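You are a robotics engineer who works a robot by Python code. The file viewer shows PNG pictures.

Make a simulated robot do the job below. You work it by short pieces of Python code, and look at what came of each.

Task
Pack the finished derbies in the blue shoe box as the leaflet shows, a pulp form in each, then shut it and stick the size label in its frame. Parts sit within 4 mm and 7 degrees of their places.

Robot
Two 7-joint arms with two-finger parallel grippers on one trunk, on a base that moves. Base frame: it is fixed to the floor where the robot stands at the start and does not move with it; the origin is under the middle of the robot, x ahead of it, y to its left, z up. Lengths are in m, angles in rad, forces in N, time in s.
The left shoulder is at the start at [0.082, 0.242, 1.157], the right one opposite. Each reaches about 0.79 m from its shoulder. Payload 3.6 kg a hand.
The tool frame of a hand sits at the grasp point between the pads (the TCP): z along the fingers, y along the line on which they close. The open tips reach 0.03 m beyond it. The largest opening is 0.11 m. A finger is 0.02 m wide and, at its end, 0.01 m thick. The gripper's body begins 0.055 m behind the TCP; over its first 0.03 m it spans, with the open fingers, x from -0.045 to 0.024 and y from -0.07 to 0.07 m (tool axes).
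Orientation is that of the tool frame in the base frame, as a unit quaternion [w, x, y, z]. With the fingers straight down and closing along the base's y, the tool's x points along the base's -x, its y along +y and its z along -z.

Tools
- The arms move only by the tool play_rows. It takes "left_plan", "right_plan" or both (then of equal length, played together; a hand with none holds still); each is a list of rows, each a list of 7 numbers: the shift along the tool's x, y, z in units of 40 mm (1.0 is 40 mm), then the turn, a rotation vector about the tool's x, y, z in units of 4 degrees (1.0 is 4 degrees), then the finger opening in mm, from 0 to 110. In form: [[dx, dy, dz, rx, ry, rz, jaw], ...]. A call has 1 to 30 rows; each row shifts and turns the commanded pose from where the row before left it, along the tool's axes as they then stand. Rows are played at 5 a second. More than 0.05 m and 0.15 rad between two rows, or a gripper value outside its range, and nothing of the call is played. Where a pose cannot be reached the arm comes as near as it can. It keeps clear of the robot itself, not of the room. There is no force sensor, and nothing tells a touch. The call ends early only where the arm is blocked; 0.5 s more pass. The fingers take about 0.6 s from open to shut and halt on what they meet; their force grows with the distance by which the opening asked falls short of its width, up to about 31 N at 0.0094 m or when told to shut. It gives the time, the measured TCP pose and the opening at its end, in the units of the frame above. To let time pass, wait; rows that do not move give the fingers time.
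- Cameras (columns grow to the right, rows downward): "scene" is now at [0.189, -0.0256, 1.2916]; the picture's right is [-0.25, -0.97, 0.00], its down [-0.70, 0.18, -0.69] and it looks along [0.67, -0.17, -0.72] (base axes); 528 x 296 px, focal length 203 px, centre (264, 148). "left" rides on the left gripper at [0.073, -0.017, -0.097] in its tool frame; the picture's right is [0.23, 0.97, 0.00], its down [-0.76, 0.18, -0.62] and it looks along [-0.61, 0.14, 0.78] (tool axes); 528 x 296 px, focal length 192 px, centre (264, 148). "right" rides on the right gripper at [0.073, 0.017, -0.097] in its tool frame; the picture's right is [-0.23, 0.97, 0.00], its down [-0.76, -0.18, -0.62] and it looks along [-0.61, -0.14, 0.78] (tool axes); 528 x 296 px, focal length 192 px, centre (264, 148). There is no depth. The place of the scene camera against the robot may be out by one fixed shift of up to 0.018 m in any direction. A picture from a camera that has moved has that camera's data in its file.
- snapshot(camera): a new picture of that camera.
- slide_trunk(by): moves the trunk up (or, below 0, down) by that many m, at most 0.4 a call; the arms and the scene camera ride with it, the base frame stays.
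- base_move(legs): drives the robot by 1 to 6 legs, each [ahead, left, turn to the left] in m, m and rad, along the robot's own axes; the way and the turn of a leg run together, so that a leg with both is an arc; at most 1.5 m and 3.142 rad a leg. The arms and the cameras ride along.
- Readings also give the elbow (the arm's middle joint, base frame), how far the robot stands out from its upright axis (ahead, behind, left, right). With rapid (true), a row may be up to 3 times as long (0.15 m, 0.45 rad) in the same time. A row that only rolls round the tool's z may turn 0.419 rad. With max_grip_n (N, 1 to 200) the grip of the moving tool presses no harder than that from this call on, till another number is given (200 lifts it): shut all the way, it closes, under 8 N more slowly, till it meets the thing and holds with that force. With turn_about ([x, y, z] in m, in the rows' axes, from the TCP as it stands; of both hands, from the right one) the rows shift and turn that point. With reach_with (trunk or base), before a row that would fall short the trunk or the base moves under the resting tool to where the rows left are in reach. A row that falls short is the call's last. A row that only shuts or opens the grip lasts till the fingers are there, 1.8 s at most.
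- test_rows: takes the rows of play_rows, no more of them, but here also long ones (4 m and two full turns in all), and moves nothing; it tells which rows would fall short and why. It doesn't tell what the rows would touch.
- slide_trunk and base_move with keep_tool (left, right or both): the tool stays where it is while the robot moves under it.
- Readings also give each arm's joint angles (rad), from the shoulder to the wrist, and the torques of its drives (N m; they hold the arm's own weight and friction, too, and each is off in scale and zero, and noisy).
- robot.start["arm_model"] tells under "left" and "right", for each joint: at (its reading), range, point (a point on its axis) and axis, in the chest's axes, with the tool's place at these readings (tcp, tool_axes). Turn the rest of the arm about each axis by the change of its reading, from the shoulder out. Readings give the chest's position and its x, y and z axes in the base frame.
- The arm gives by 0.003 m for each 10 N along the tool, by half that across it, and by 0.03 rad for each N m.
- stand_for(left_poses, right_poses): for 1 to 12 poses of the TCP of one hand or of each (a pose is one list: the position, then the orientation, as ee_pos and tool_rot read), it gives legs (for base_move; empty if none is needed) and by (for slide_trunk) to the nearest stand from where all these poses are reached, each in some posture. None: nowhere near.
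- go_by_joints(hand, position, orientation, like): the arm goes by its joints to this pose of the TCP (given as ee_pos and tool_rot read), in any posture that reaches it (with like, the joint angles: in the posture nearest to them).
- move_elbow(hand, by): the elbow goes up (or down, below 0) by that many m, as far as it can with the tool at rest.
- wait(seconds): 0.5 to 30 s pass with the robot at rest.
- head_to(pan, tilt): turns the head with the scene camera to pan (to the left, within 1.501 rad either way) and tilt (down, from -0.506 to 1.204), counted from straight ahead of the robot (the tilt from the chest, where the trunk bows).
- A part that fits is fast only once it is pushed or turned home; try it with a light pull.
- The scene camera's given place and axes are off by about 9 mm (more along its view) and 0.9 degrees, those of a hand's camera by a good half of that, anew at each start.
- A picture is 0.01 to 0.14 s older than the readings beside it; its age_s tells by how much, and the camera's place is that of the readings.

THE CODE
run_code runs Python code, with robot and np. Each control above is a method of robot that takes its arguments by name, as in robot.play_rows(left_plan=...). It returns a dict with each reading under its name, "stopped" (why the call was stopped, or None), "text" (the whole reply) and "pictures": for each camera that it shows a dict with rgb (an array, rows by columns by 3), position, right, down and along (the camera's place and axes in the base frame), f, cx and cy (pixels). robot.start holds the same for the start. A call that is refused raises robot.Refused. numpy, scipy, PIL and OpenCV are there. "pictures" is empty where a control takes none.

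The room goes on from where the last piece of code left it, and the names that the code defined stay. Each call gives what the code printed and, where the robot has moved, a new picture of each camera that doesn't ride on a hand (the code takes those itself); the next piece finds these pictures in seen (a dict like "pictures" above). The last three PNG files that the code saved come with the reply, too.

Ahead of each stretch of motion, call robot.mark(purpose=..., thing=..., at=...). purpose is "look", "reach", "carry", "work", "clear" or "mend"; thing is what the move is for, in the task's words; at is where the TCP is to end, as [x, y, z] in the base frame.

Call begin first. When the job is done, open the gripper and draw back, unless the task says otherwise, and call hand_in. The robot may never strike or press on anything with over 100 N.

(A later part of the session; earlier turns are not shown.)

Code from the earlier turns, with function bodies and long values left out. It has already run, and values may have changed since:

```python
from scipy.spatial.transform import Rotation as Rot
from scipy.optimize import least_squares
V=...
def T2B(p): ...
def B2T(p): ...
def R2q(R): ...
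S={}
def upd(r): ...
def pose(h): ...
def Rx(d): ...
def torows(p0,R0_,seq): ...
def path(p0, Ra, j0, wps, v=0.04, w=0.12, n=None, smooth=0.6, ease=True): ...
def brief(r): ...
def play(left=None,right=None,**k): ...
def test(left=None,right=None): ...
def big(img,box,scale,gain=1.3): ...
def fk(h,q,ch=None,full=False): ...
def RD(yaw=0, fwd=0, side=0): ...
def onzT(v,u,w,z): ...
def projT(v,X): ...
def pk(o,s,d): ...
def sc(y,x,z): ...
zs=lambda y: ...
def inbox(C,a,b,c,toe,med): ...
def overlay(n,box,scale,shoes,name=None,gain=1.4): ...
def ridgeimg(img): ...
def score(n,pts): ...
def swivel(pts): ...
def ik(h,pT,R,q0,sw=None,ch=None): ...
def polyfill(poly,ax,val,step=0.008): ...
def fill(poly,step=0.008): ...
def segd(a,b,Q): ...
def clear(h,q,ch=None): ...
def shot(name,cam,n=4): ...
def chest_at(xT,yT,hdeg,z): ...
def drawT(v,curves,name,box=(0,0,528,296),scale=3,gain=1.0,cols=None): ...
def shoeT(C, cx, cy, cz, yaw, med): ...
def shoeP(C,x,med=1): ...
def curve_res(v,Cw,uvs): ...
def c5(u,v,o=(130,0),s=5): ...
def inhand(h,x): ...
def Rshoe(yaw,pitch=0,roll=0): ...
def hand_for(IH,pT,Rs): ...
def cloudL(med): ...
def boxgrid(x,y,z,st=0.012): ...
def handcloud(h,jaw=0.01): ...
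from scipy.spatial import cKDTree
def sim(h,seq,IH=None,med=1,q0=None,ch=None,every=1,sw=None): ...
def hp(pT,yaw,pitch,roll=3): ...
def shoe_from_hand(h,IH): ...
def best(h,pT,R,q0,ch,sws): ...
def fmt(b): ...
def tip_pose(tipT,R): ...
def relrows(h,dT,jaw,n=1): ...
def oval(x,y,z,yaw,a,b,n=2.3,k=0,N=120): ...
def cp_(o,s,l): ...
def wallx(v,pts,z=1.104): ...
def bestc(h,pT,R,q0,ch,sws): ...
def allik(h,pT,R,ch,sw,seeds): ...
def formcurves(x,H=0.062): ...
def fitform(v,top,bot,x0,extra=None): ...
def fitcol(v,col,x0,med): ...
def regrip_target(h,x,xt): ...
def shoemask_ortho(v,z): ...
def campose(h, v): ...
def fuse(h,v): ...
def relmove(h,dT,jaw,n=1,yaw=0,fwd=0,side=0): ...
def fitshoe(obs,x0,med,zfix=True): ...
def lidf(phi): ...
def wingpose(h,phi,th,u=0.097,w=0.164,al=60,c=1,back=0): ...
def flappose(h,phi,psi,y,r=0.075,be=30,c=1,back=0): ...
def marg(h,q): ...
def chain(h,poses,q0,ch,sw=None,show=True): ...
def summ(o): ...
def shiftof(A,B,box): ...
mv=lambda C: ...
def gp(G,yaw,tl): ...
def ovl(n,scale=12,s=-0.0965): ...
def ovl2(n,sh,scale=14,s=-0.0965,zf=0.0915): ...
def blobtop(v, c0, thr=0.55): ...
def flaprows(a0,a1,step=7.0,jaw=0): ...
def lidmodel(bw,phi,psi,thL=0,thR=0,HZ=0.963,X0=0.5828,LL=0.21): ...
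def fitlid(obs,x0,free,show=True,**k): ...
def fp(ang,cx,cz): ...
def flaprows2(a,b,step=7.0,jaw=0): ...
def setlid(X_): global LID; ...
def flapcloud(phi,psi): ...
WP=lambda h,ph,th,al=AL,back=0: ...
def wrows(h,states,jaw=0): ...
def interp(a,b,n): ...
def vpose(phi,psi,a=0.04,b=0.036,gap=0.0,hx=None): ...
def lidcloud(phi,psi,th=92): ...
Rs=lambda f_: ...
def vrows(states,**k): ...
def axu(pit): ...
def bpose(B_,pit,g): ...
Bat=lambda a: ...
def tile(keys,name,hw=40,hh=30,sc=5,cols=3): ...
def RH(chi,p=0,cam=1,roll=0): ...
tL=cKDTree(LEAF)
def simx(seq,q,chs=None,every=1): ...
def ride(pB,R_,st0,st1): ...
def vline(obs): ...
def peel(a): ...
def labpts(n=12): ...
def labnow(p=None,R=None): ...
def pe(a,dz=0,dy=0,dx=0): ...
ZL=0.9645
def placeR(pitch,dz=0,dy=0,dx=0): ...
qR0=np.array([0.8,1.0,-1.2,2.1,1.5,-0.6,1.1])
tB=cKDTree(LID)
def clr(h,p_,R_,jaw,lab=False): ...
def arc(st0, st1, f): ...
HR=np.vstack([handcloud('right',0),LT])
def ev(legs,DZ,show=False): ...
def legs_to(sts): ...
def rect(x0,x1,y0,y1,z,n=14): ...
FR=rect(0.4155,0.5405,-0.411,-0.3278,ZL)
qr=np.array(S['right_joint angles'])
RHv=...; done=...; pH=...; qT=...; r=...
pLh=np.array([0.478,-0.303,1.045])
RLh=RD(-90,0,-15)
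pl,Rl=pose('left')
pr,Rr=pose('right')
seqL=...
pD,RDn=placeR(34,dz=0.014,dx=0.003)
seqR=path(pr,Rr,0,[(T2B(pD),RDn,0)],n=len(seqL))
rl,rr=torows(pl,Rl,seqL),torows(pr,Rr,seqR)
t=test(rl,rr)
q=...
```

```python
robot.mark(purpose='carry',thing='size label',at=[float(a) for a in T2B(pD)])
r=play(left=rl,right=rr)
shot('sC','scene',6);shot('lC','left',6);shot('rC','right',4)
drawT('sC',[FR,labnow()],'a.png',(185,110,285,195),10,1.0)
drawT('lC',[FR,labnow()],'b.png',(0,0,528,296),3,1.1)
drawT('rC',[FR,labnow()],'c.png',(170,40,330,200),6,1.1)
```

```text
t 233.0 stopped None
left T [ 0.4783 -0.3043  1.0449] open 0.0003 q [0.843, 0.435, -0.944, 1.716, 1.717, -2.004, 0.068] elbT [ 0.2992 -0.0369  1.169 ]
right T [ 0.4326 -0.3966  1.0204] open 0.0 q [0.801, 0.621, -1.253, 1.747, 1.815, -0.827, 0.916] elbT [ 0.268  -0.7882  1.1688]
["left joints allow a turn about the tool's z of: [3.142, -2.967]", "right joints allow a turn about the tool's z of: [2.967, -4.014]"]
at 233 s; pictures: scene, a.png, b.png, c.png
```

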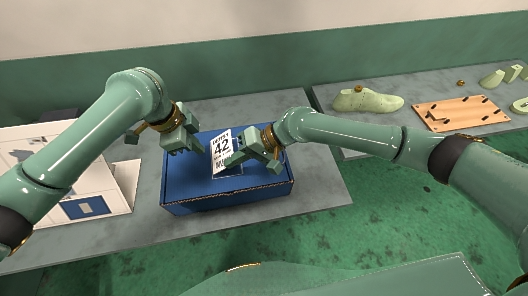

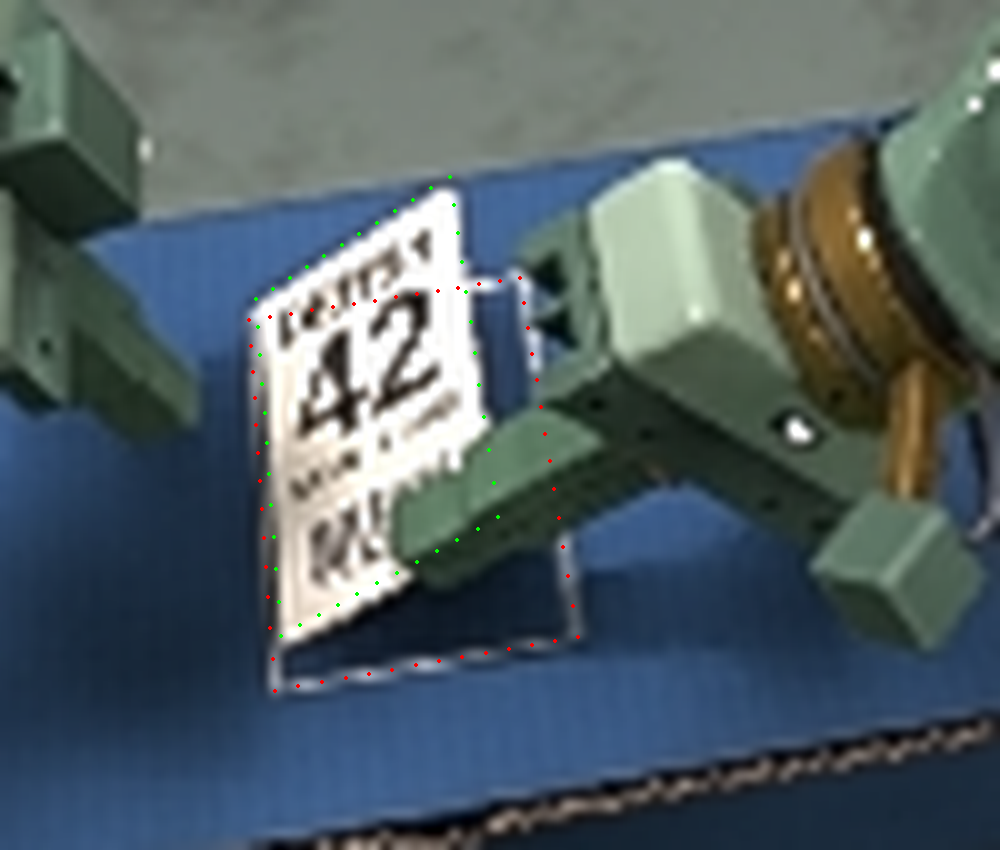

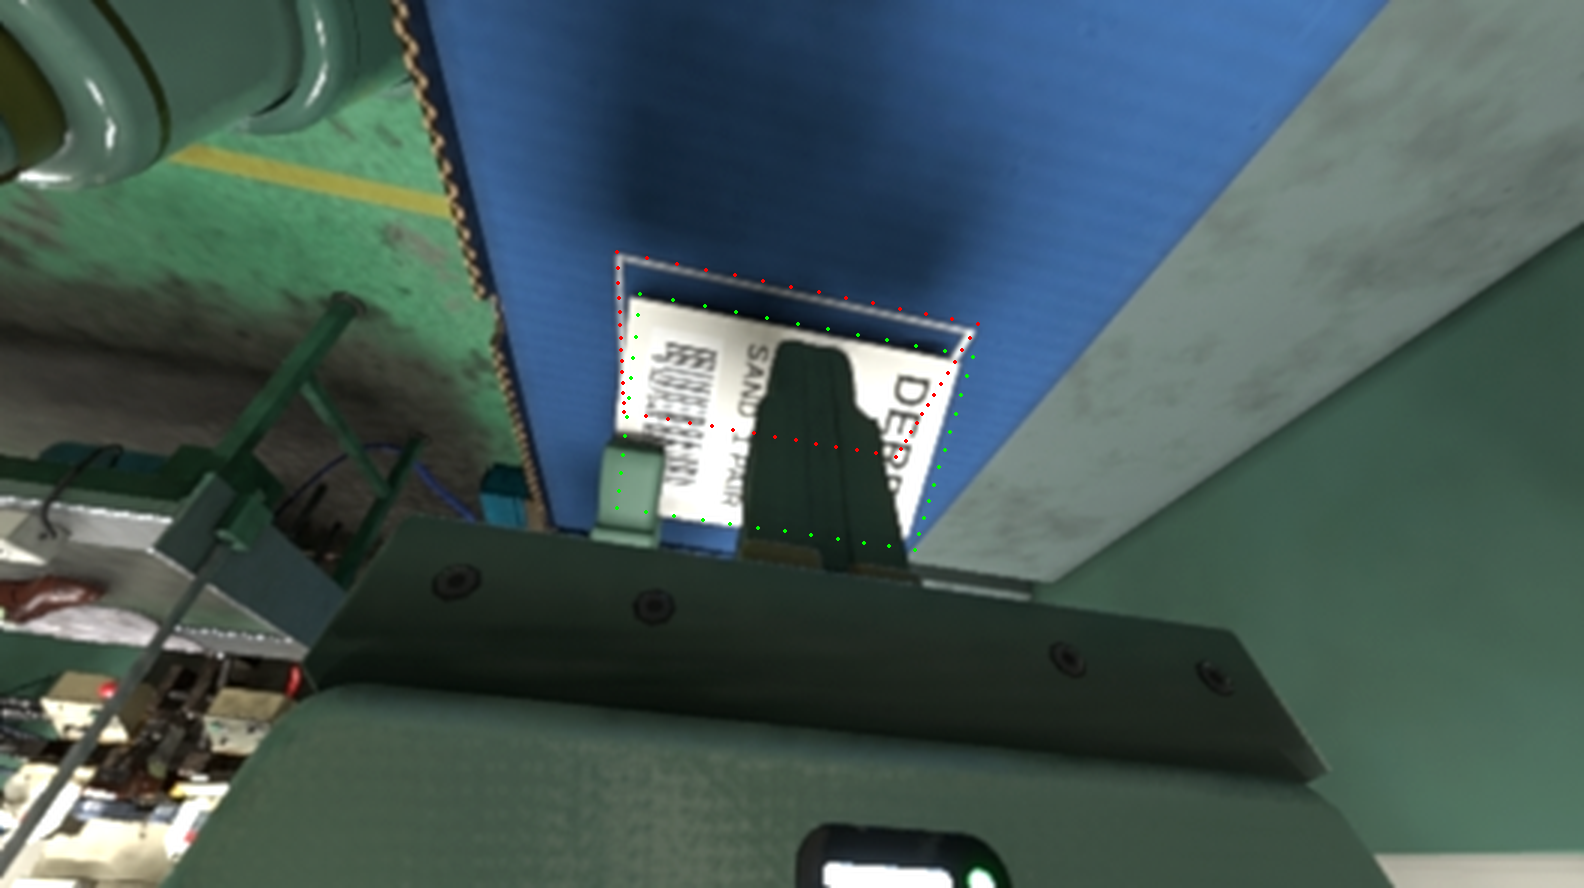

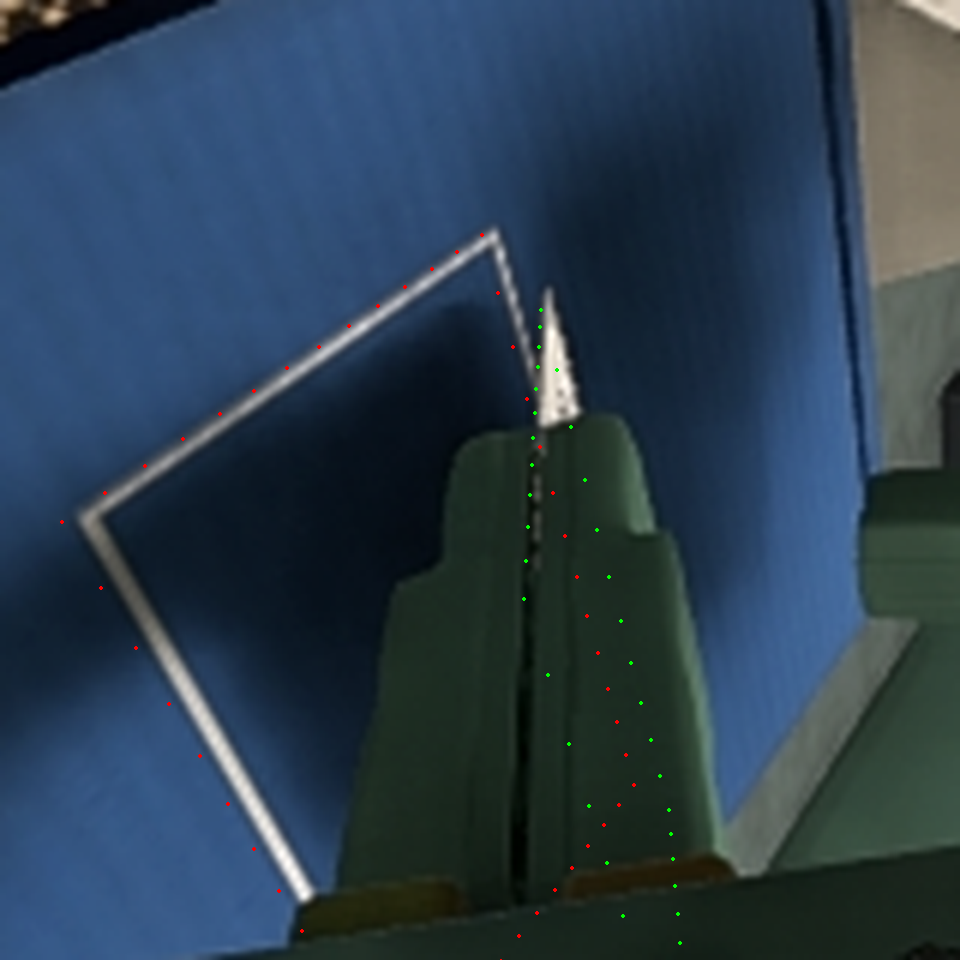

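```python
big(V['lC'][1]['rgb'].astype(float),(195,75,335,185),10,1.0).save('a.png')
```

```text
at 233 s; pictures: a.png
```

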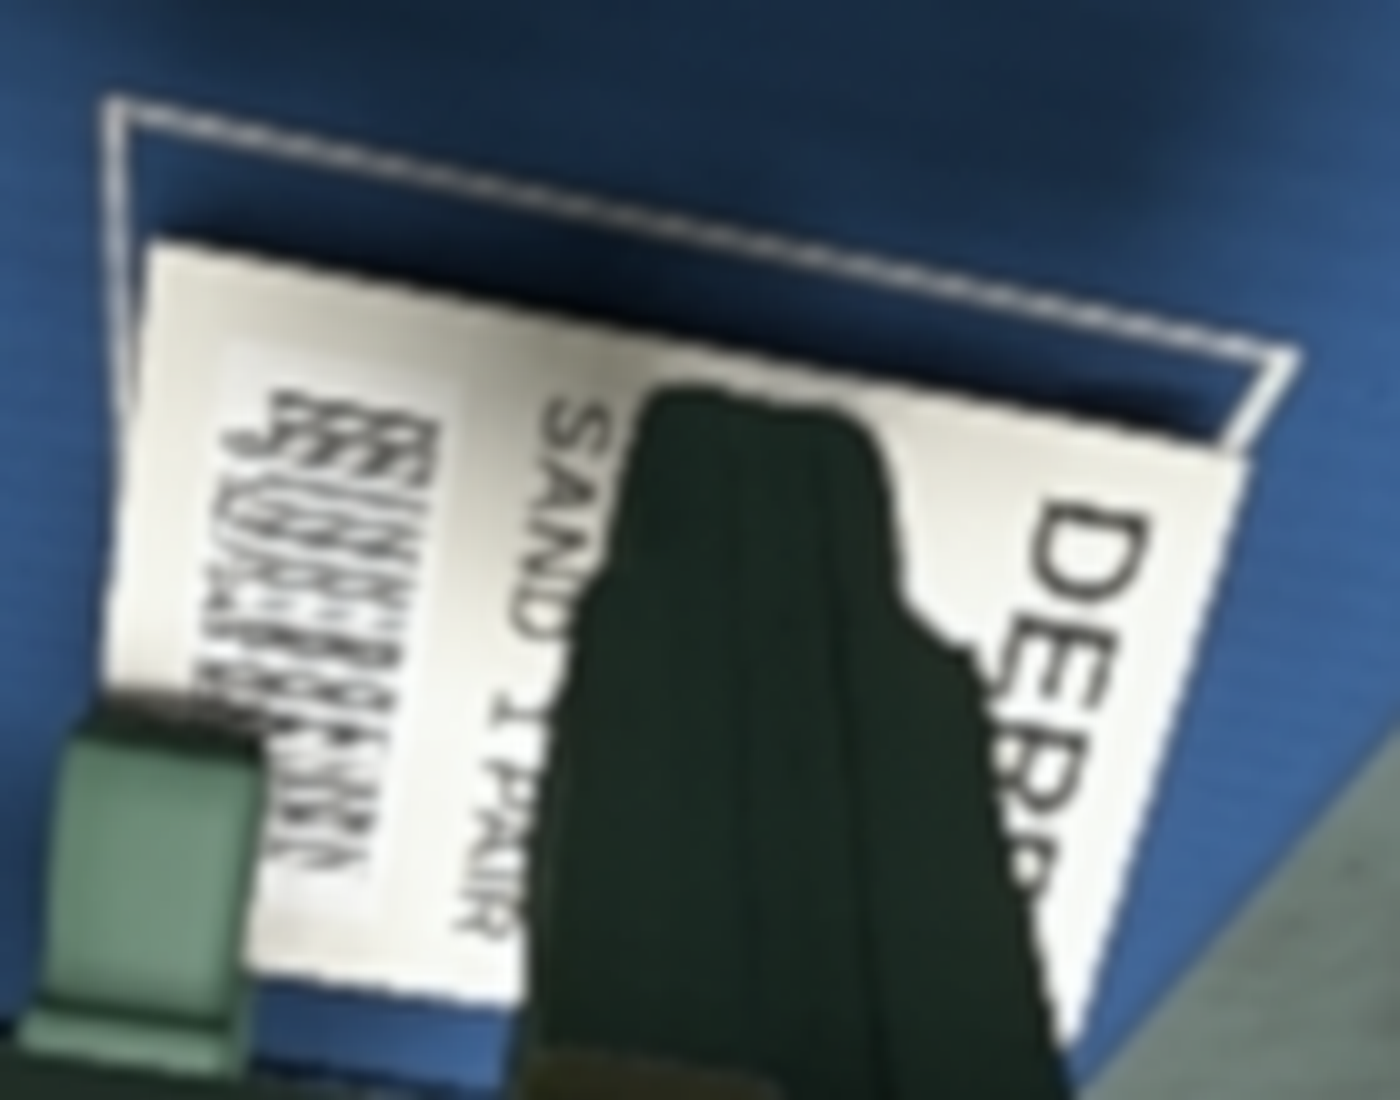

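```python
def cc(o,s,p): return np.array(o)+np.array(p,float)/s
def fitlab(obs,p0,R0_,show=True,sizeprior=0.001):
    # obs: view -> list of (kind, name, uv); kinds: fp frame point, fl frame line, lp label point, ll label line
    views=list(obs)
    def geo(x):
        c=p0+x[:3];Rm=Rot.from_rotvec(x[3:6]).as_matrix()@R0_;a,b=0.057+x[6],0.0385+x[7];fa,fb=0.0625+x[8],0.0416+x[9]
        L={k:c+Rm@np.array([sx*a,sy*b,0]) for k,(sx,sy) in dict(FL=(-1,1),BL=(1,1),BR=(1,-1),FR=(-1,-1)).items()}
        F={k:np.array([0.478+sx*fa,-0.3694+sy*fb,ZL]) for k,(sx,sy) in dict(FL=(-1,1),BL=(1,1),BR=(1,-1),FR=(-1,-1)).items()}
        return L,F,c,Rm
    ED=dict(F=('FL','FR'),B=('BL','BR'),L=('FL','BL'),R=('FR','BR'))
    def f(x):
        L,F,c,Rm=geo(x);e=[]
        for i,v in enumerate(views):
            d=x[10+3*i:13+3*i]
            for k,nm,uv in obs[v]:
                G=L if k[0]=='l' else F
                if k[1]=='p': e+=list((projT(v,G[nm]+d)-uv)/0.3)
                else:
                    a,b=projT(v,G[ED[nm][0]]+d),projT(v,G[ED[nm][1]]+d);n=(b-a)/np.linalg.norm(b-a);e.append((n[0]*(uv-a)[1]-n[1]*(uv-a)[0])/0.3)
            e+=list(d/0.002)
        return np.r_[e,x[6:10]/sizeprior,x[3:6]/0.03,x[:3]/0.01]
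    s=least_squares(f,np.zeros(10+3*len(views)));L,F,c,Rm=geo(s.x)
    sd=np.sqrt(np.diag(np.linalg.inv(s.jac.T@s.jac)))
    if show:
        print('centre',c.round(4),'euler xyz',Rot.from_matrix(Rm).as_euler('xyz',degrees=True).round(2),'sd',(sd[:3]*1000).round(2),np.degrees(sd[3:6]).round(2))
        print('size',(2*(np.array([0.057,0.0385,0.0625,0.0416])+s.x[6:10])).round(4),'cam',(s.x[10:]*1000).round(1),'rms',np.sqrt((s.fun**2).mean()).round(2))
        for k in L:print(k,L[k].round(4))
    return L,c,Rm,s.x
l_=lambda p:cc((195,75),10,p);r_=lambda p:cc((170,40),6,p);s_=lambda p:cc((185,110),10,p)
obs={'lC':[('fp','FL',l_((115,107))),('fp','BL',l_((1283,358))),('fl','F',l_((122,350))),('lp','FL',l_((149,238))),('lp','BL',l_((1252,456))),('ll','F',l_((103,660))),('ll','B',l_((1085,1020))),('ll','R',l_((260,975))),('ll','R',l_((515,1002)))],
'rC':[('fp','FL',r_((494,236))),('fp','FR',r_((89,517))),('fl','R',r_((303,890))),('fl','L',r_((530,370))),('lp','FL',r_((549,285))),('ll','F',r_((540,420))),('ll','L',r_((580,412)))],
'sC':[('fp','FL',s_((277,689))),('fp','FR',s_((579,636))),('fp','BR',s_((517,274))),('lp','FL',s_((281,648))),('lp','BL',s_((255,301))),('lp','BR',s_((455,187)))]}
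Ln=labnow();c0=Ln.mean(0);R0l=Rx(-34)
print(c0,Ln[[24,35]],(R0l@np.array([0,1,0])))
L,cL,RmL,xs=fitlab(obs,c0,R0l)
```

```text
[ 0.4823 -0.3644  0.9981] [[ 0.4253 -0.3326  0.9767]
 [ 0.539  -0.3324  0.9764]] [ 0.      0.829  -0.5592]
centre [ 0.4792 -0.3647  0.998 ] euler xyz [-33.64  -0.04  -0.2 ] sd [0.29 0.43 0.4 ] [0.34 0.37 0.3 ]
size [0.1147 0.077  0.1239 0.0822] cam [-0.3 -3.  -0.7  0.5  2.4  0.7 -0.5 -0.1  1. ] rms 0.84
FL [ 0.422  -0.3324  0.9766]
BL [ 0.5367 -0.3328  0.9767]
BR [ 0.5365 -0.3969  1.0194]
FR [ 0.4218 -0.3965  1.0193]
at 233 s; pictures: none, as the robot has not moved
```

```python
d=np.array([-0.0013,0.0018,-0.0113])
pr,Rr=pose('right')
seq=[(pr+T2B(d*f),Rr,0) for f in(0.3,0.62,0.85,1.0)]
robot.mark(purpose='carry',thing='size label',at=[float(a) for a in seq[-1][0]])
r=play(right=torows(pr,Rr,seq))
shot('sD','scene',6);shot('lD','left',6);shot('rD','right',4)
big(V['sD'][1]['rgb'].astype(float),(200,120,260,185),14,1.0).save('a.png')
big(V['lD'][1]['rgb'].astype(float),(195,75,335,185),10,1.0).save('b.png')
big(V['rD'][1]['rgb'].astype(float),(170,40,330,200),6,1.2).save('c.png')
```

```text
t 234.2 stopped None
left T [ 0.4782 -0.3044  1.0446] open 0.0003 q [0.843, 0.435, -0.942, 1.717, 1.714, -2.002, 0.07] elbT [ 0.2992 -0.0369  1.169 ]
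right T [ 0.4291 -0.3946  1.0101] open 0.0 q [0.78, 0.609, -1.257, 1.726, 1.808, -0.815, 0.89] elbT [ 0.2668 -0.7877  1.165 ]
["right joints allow a turn about the tool's z of: [2.967, -3.84]"]
at 234 s; pictures: scene, a.png, b.png, c.png
```

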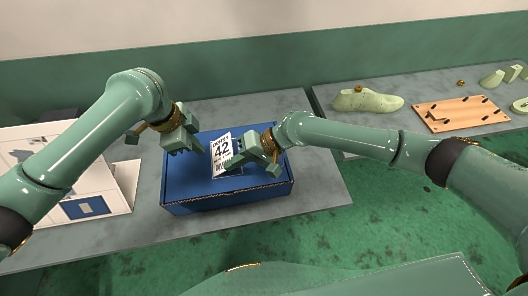

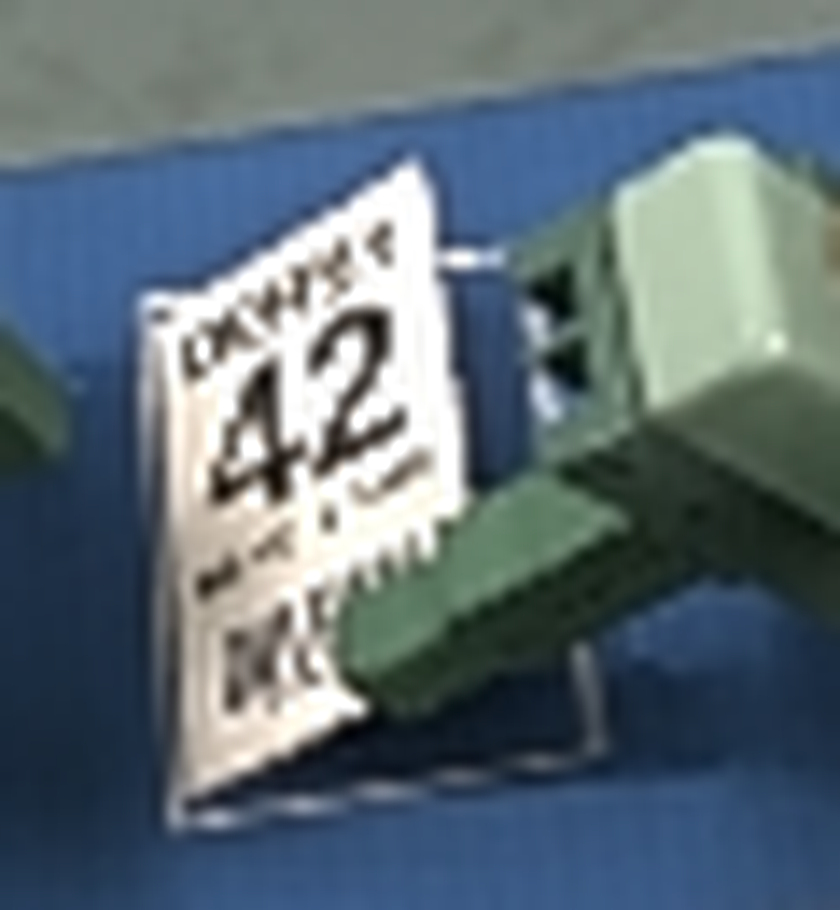

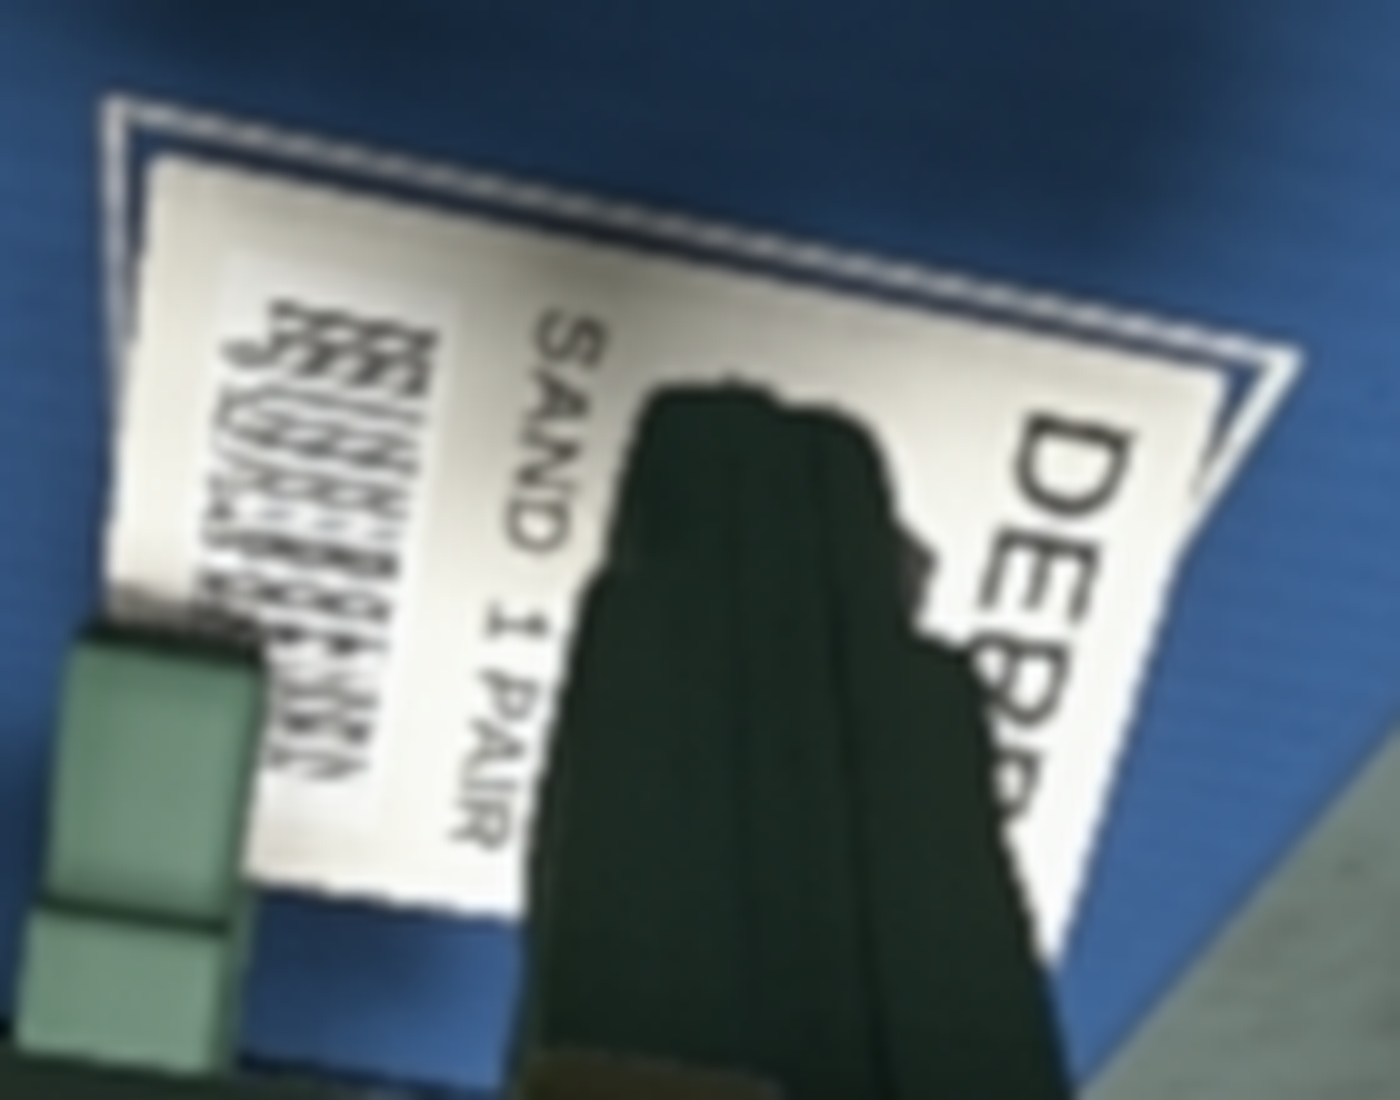

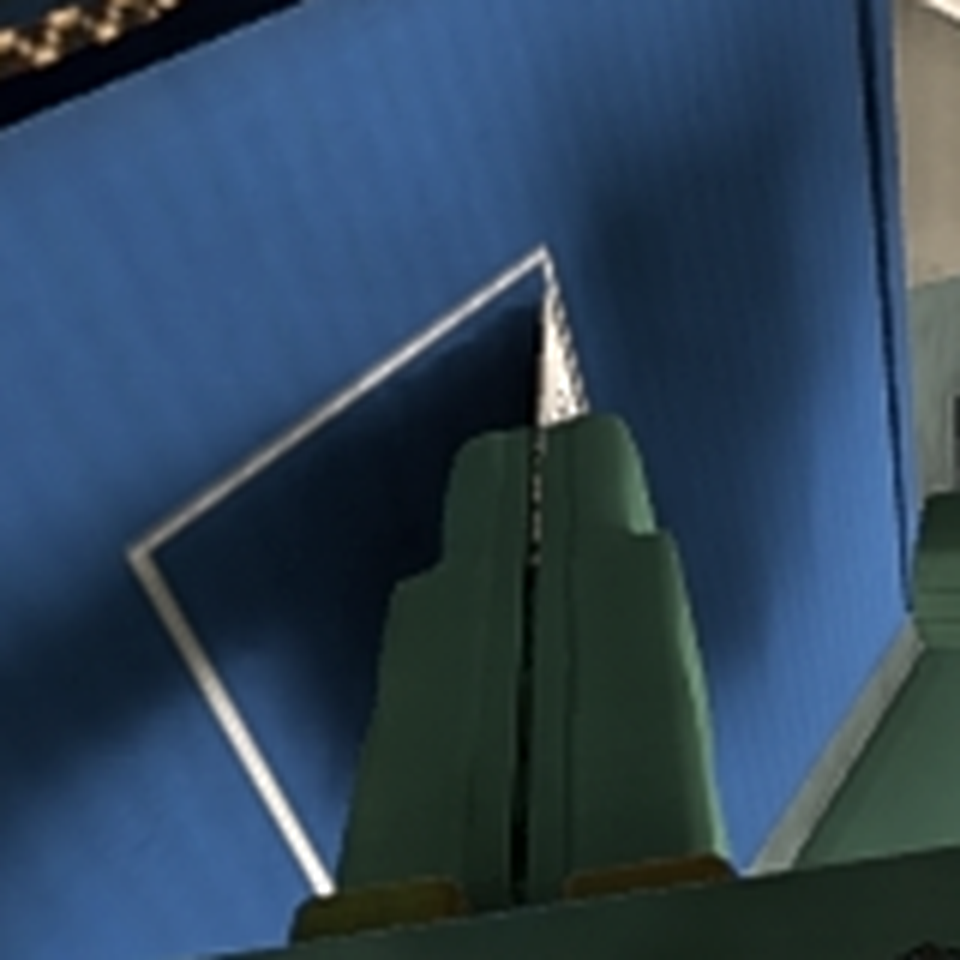

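```python
def rel(v,fl,bl,lfl,lbl,z=ZL):
    a,b,c,d=[onzT(v,*l_(p),z) for p in(fl,bl,lfl,lbl)]
    print('FL inset mm',((c-a)[:2]*1000).round(1),'BL inset mm',((d-b)[:2]*1000).round(1))
rel('lD',(115,107),(1283,358),(150,153),(1229,377))
pr,Rr=pose('right')
seq=[(pr,Rr,6),(pr,Rr,13),(pr+T2B([0,-0.0005,0]),Rr,20),(pr+T2B([0,-0.002,0]),Rr,27),(pr+T2B([0,-0.005,0]),Rr,32),(pr+T2B([0,-0.008,0]),Rr,32)]
robot.mark(purpose='clear',thing='size label',at=[float(a) for a in seq[-1][0]])
r=play(right=torows(pr,Rr,seq))
shot('sE','scene',6);shot('lE','left',6);shot('rE','right',4)
big(V['sE'][1]['rgb'].astype(float),(200,120,260,185),14,1.0).save('a.png')
big(V['lE'][1]['rgb'].astype(float),(195,75,335,185),10,1.0).save('b.png')
big(V['rE'][1]['rgb'].astype(float),(170,40,330,200),6,1.2).save('c.png')
```

```text
FL inset mm [ 3.3 -4.7] BL inset mm [-4.4 -3.9]
t 236.5 stopped None
left T [ 0.4782 -0.3044  1.0446] open 0.0003 q [0.843, 0.435, -0.942, 1.717, 1.714, -2.002, 0.07] elbT [ 0.2992 -0.0369  1.169 ]
right T [ 0.4296 -0.4023  1.0098] open 0.0321 q [0.775, 0.63, -1.248, 1.735, 1.82, -0.819, 0.871] elbT [ 0.2652 -0.7909  1.1643]
["right joints allow a turn about the tool's z of: [2.967, -3.84]"]
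at 237 s; pictures: scene, a.png, b.png, c.png
```

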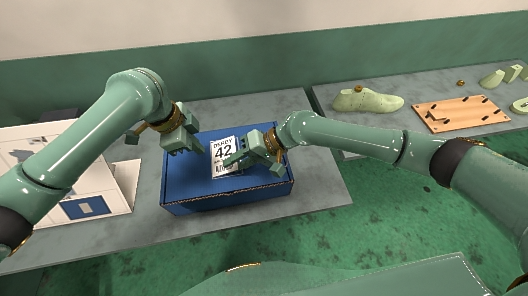

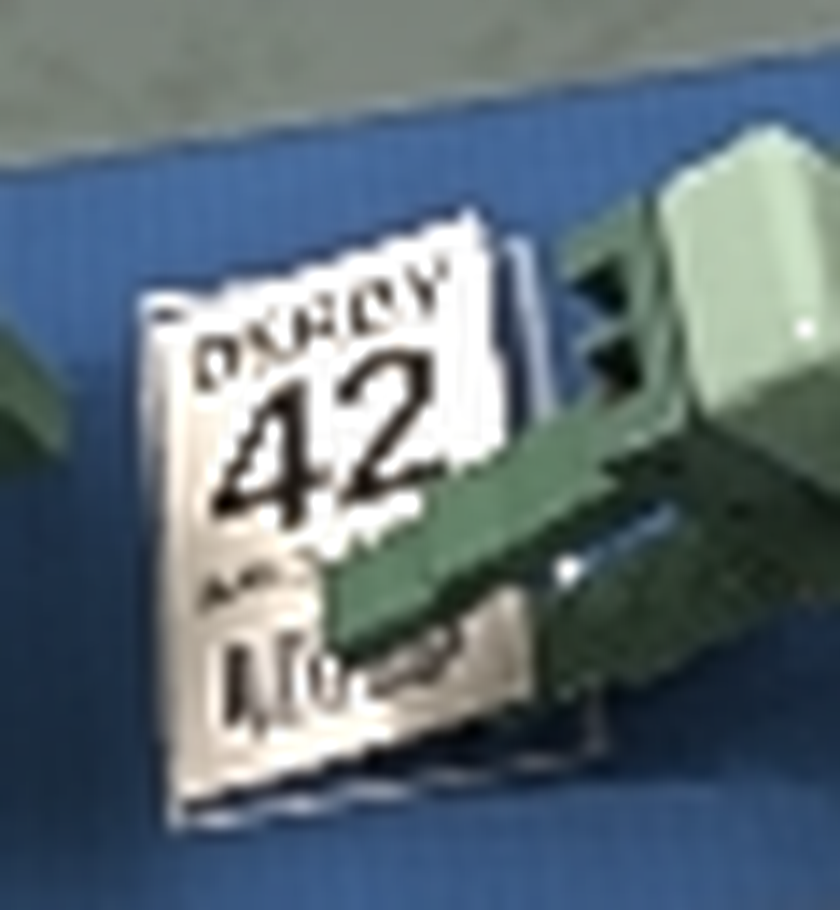

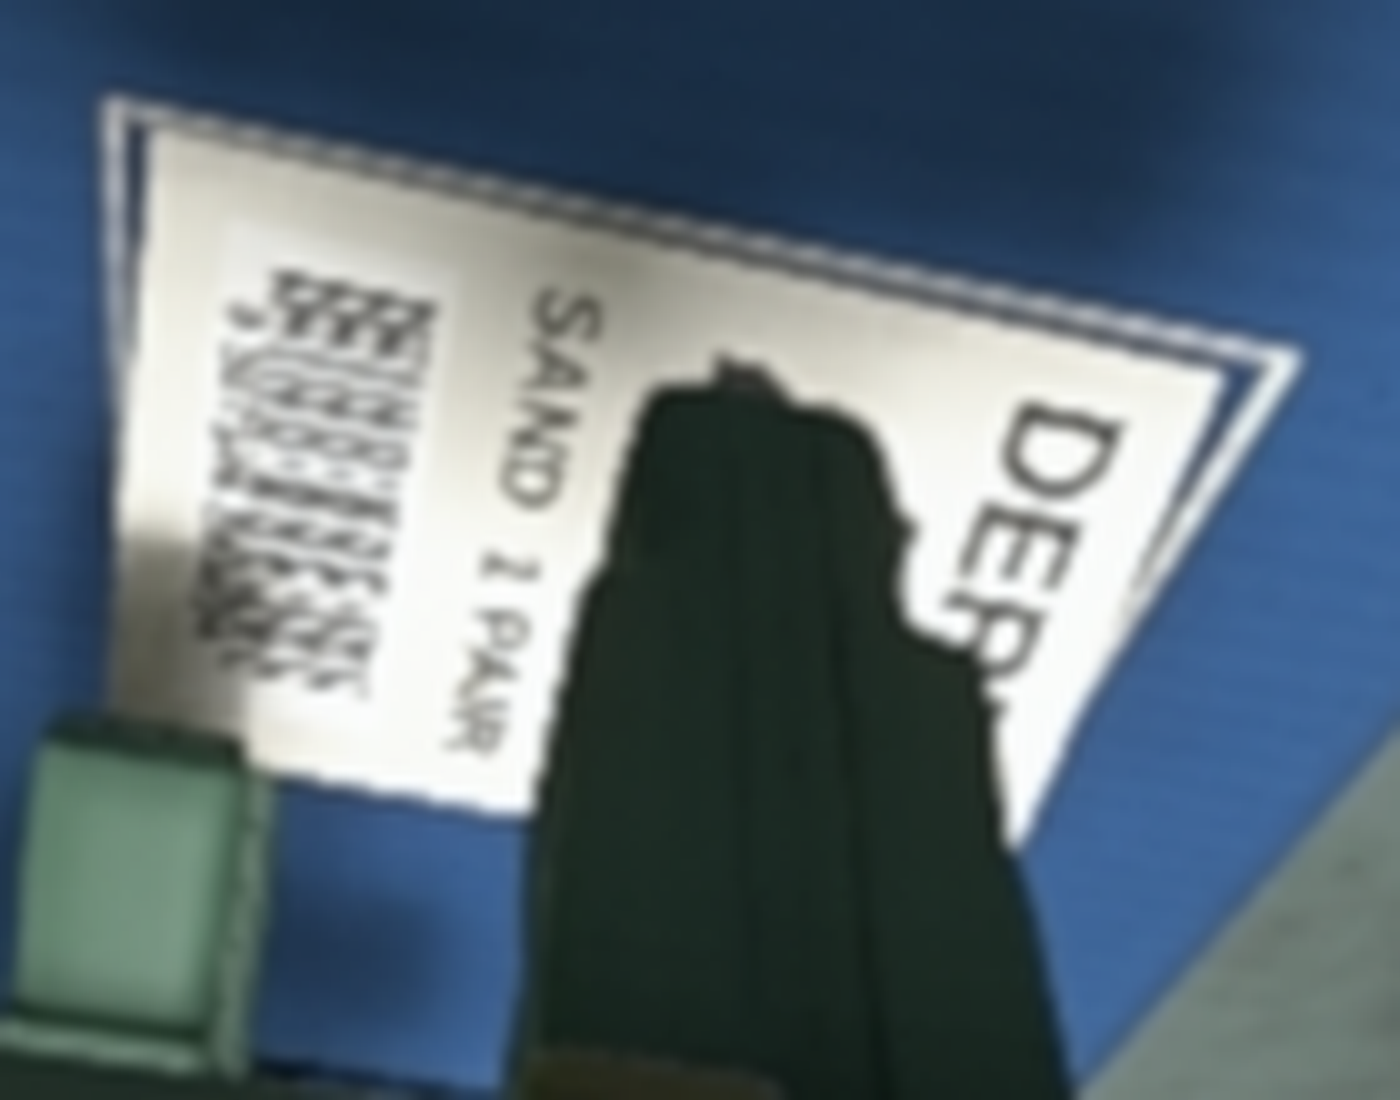

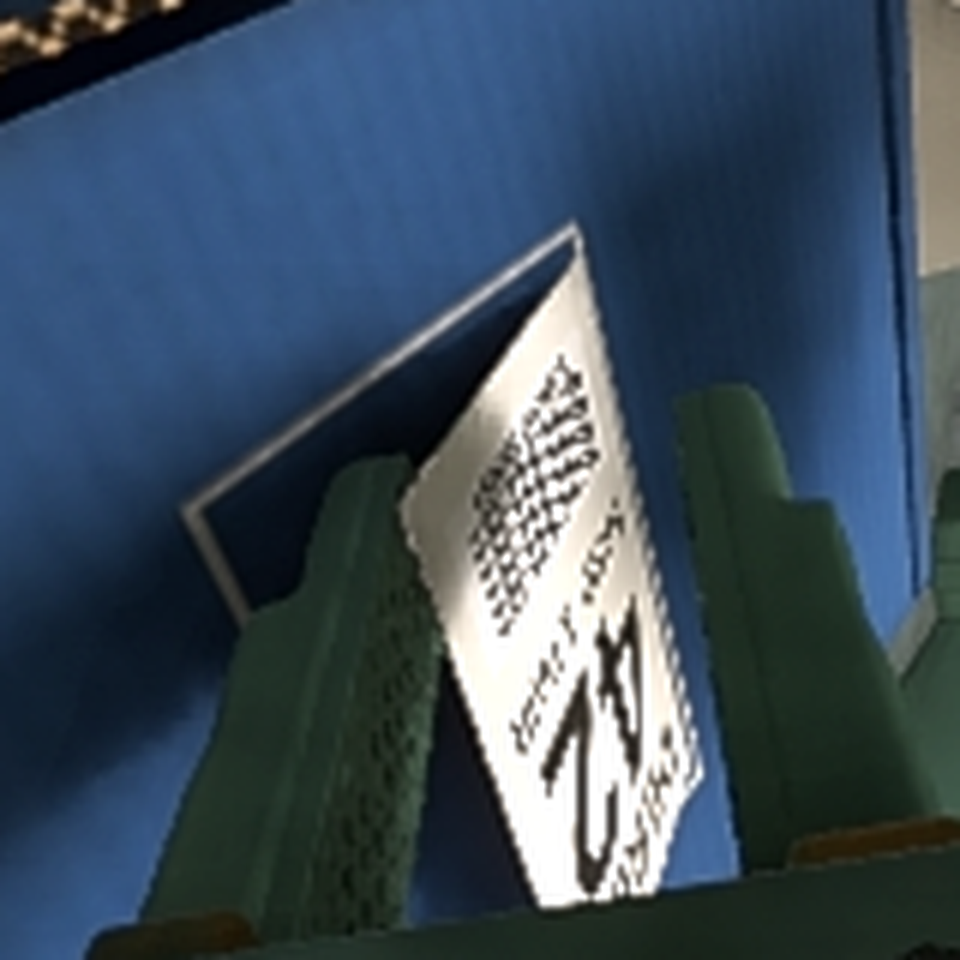

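```python
rel('lE',(115,107),(1283,358),(147,127),(1229,375))
pr,Rr=pose('right')
seq=[(pr+T2B([0,-d_,0]),Rr,32) for d_ in(0.003,0.007,0.011,0.013)]
robot.mark(purpose='clear',thing='size label',at=[float(a) for a in seq[-1][0]])
r=play(right=torows(pr,Rr,seq))
shot('lF','left',6);shot('rF','right',4)
big(V['lF'][1]['rgb'].astype(float),(195,75,335,185),10,1.0).save('b.png')
big(V['rF'][1]['rgb'].astype(float),(170,40,330,200),6,1.2).save('c.png')
```

```text
FL inset mm [ 3.  -1.6] BL inset mm [-4.5 -3.7]
t 237.8 stopped None
left T [ 0.4782 -0.3044  1.0446] open 0.0003 q [0.843, 0.435, -0.942, 1.717, 1.714, -2.002, 0.07] elbT [ 0.2992 -0.0369  1.169 ]
right T [ 0.4306 -0.4147  1.01  ] open 0.0321 q [0.764, 0.663, -1.236, 1.745, 1.852, -0.827, 0.838] elbT [ 0.2575 -0.8021  1.1658]
["right joints allow a turn about the tool's z of: [2.967, -3.84]"]
at 238 s; pictures: scene, b.png, c.png
```

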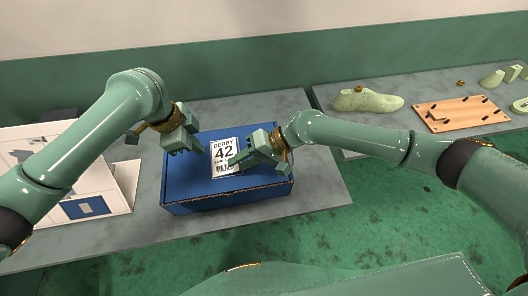

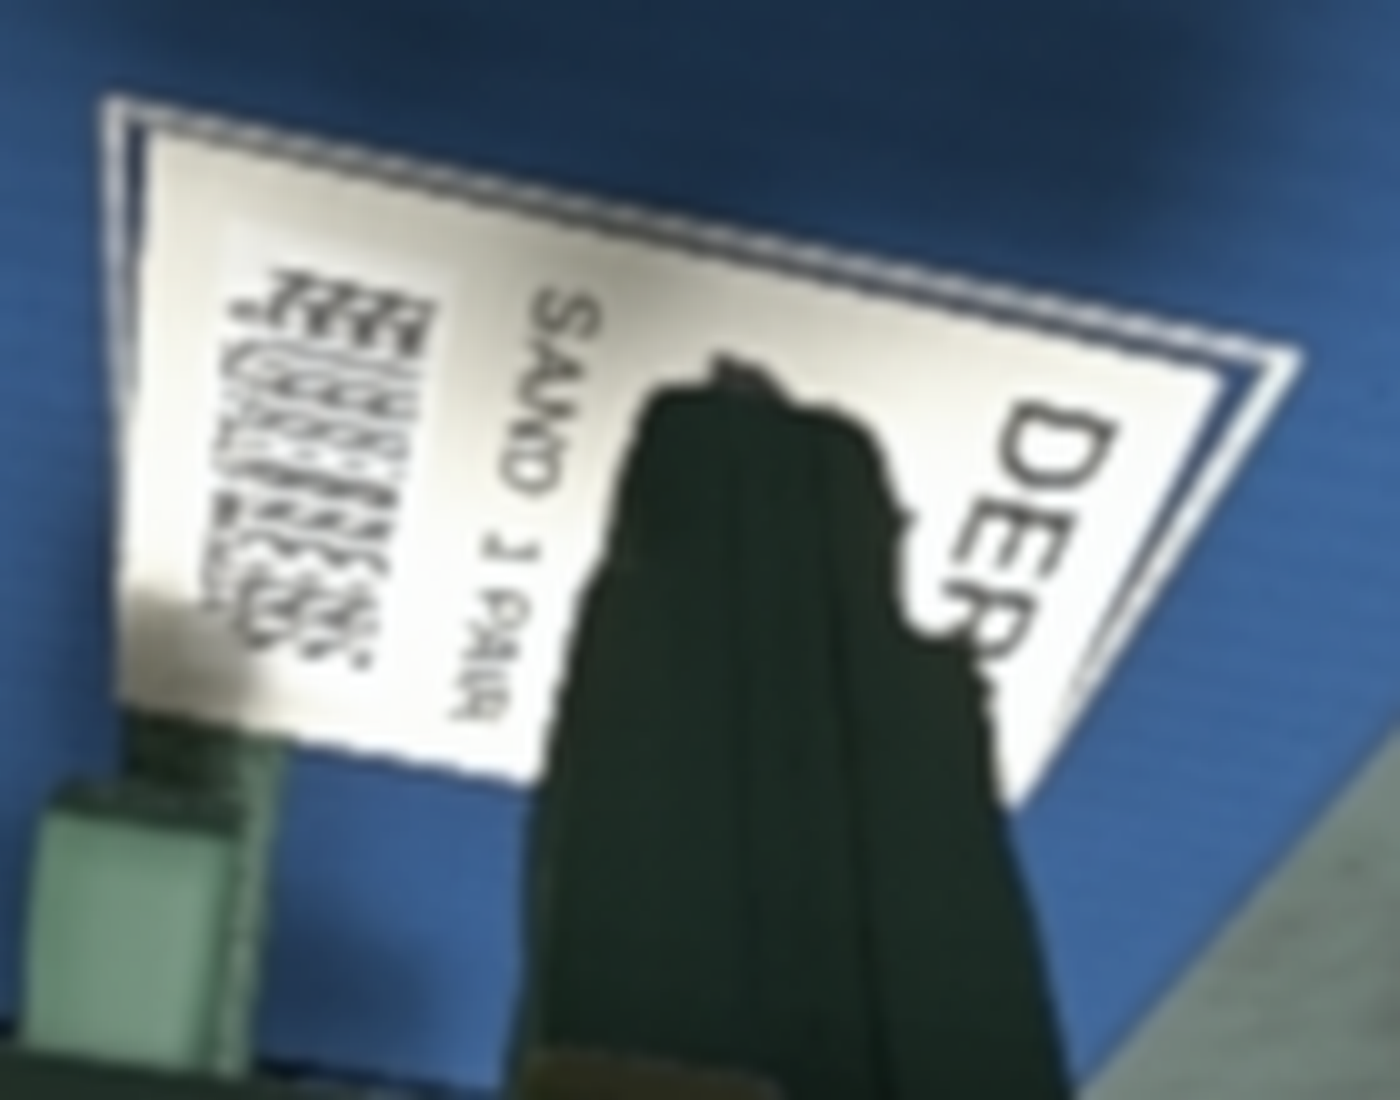

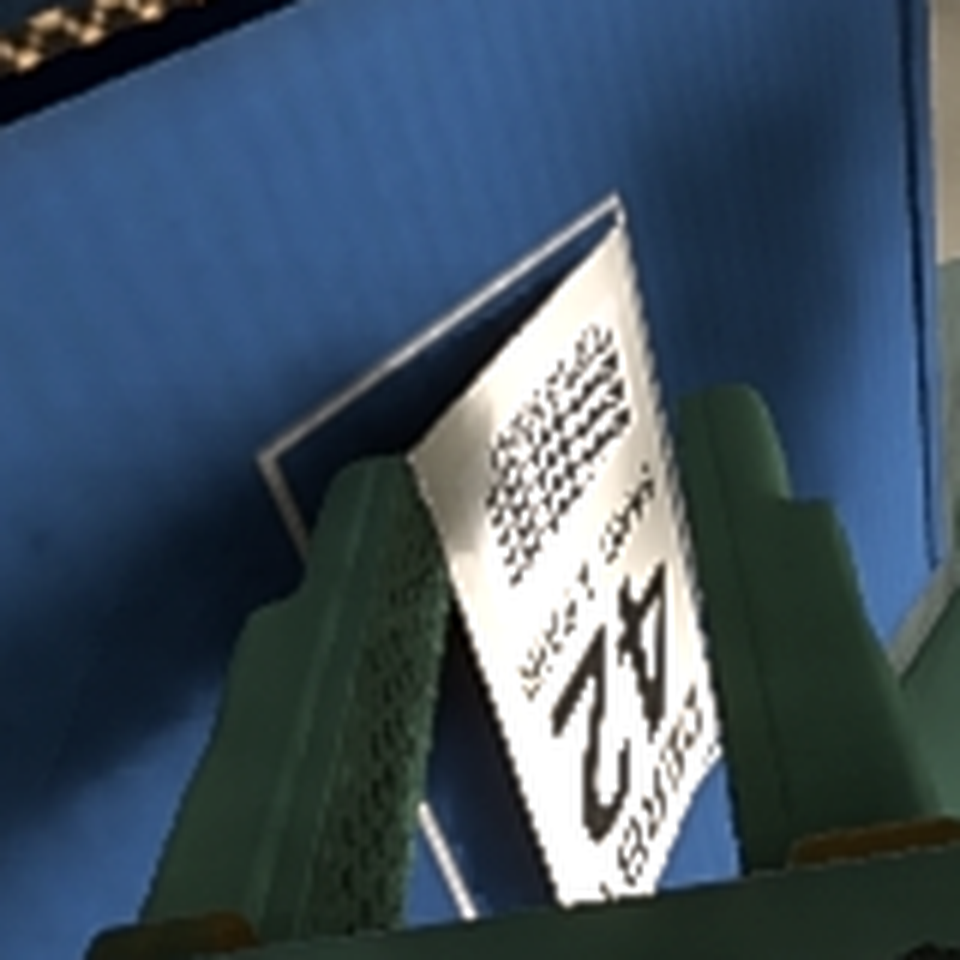

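```python
pr,Rr=pose('right')
seq=[(pr+T2B(d_),Rr,32) for d_ in([0,-0.003,0],[0,-0.006,0],[0,-0.010,0],[0,-0.016,0.001],[0,-0.027,0.005],[0,-0.045,0.016],[0,-0.065,0.031],[0,-0.080,0.043],[0,-0.085,0.047])]
robot.mark(purpose='clear',thing='size label',at=[float(a) for a in seq[-1][0]])
r=play(right=torows(pr,Rr,seq))
shot('sG','scene',6);shot('lG','left',6);shot('rG','right',4)
big(V['sG'][1]['rgb'].astype(float),(200,120,260,185),14,1.0).save('a.png')
big(V['lG'][1]['rgb'].astype(float),(195,75,335,185),10,1.0).save('b.png')
big(V['rG'][1]['rgb'].astype(float),(0,0,528,296),3,1.2).save('c.png')
```

```text
t 240.2 stopped None
left T [ 0.4782 -0.3044  1.0446] open 0.0003 q [0.841, 0.435, -0.942, 1.717, 1.714, -2.002, 0.07] elbT [ 0.2957 -0.0382  1.1685]
right T [ 0.4305 -0.5016  1.0562] open 0.0321 q [0.773, 0.911, -1.134, 1.871, 2.1, -0.942, 0.745] elbT [ 0.2263 -0.8605  1.207 ]
["right joints allow a turn about the tool's z of: [2.967, -4.014]"]
at 240 s; pictures: scene, a.png, b.png, c.png
```

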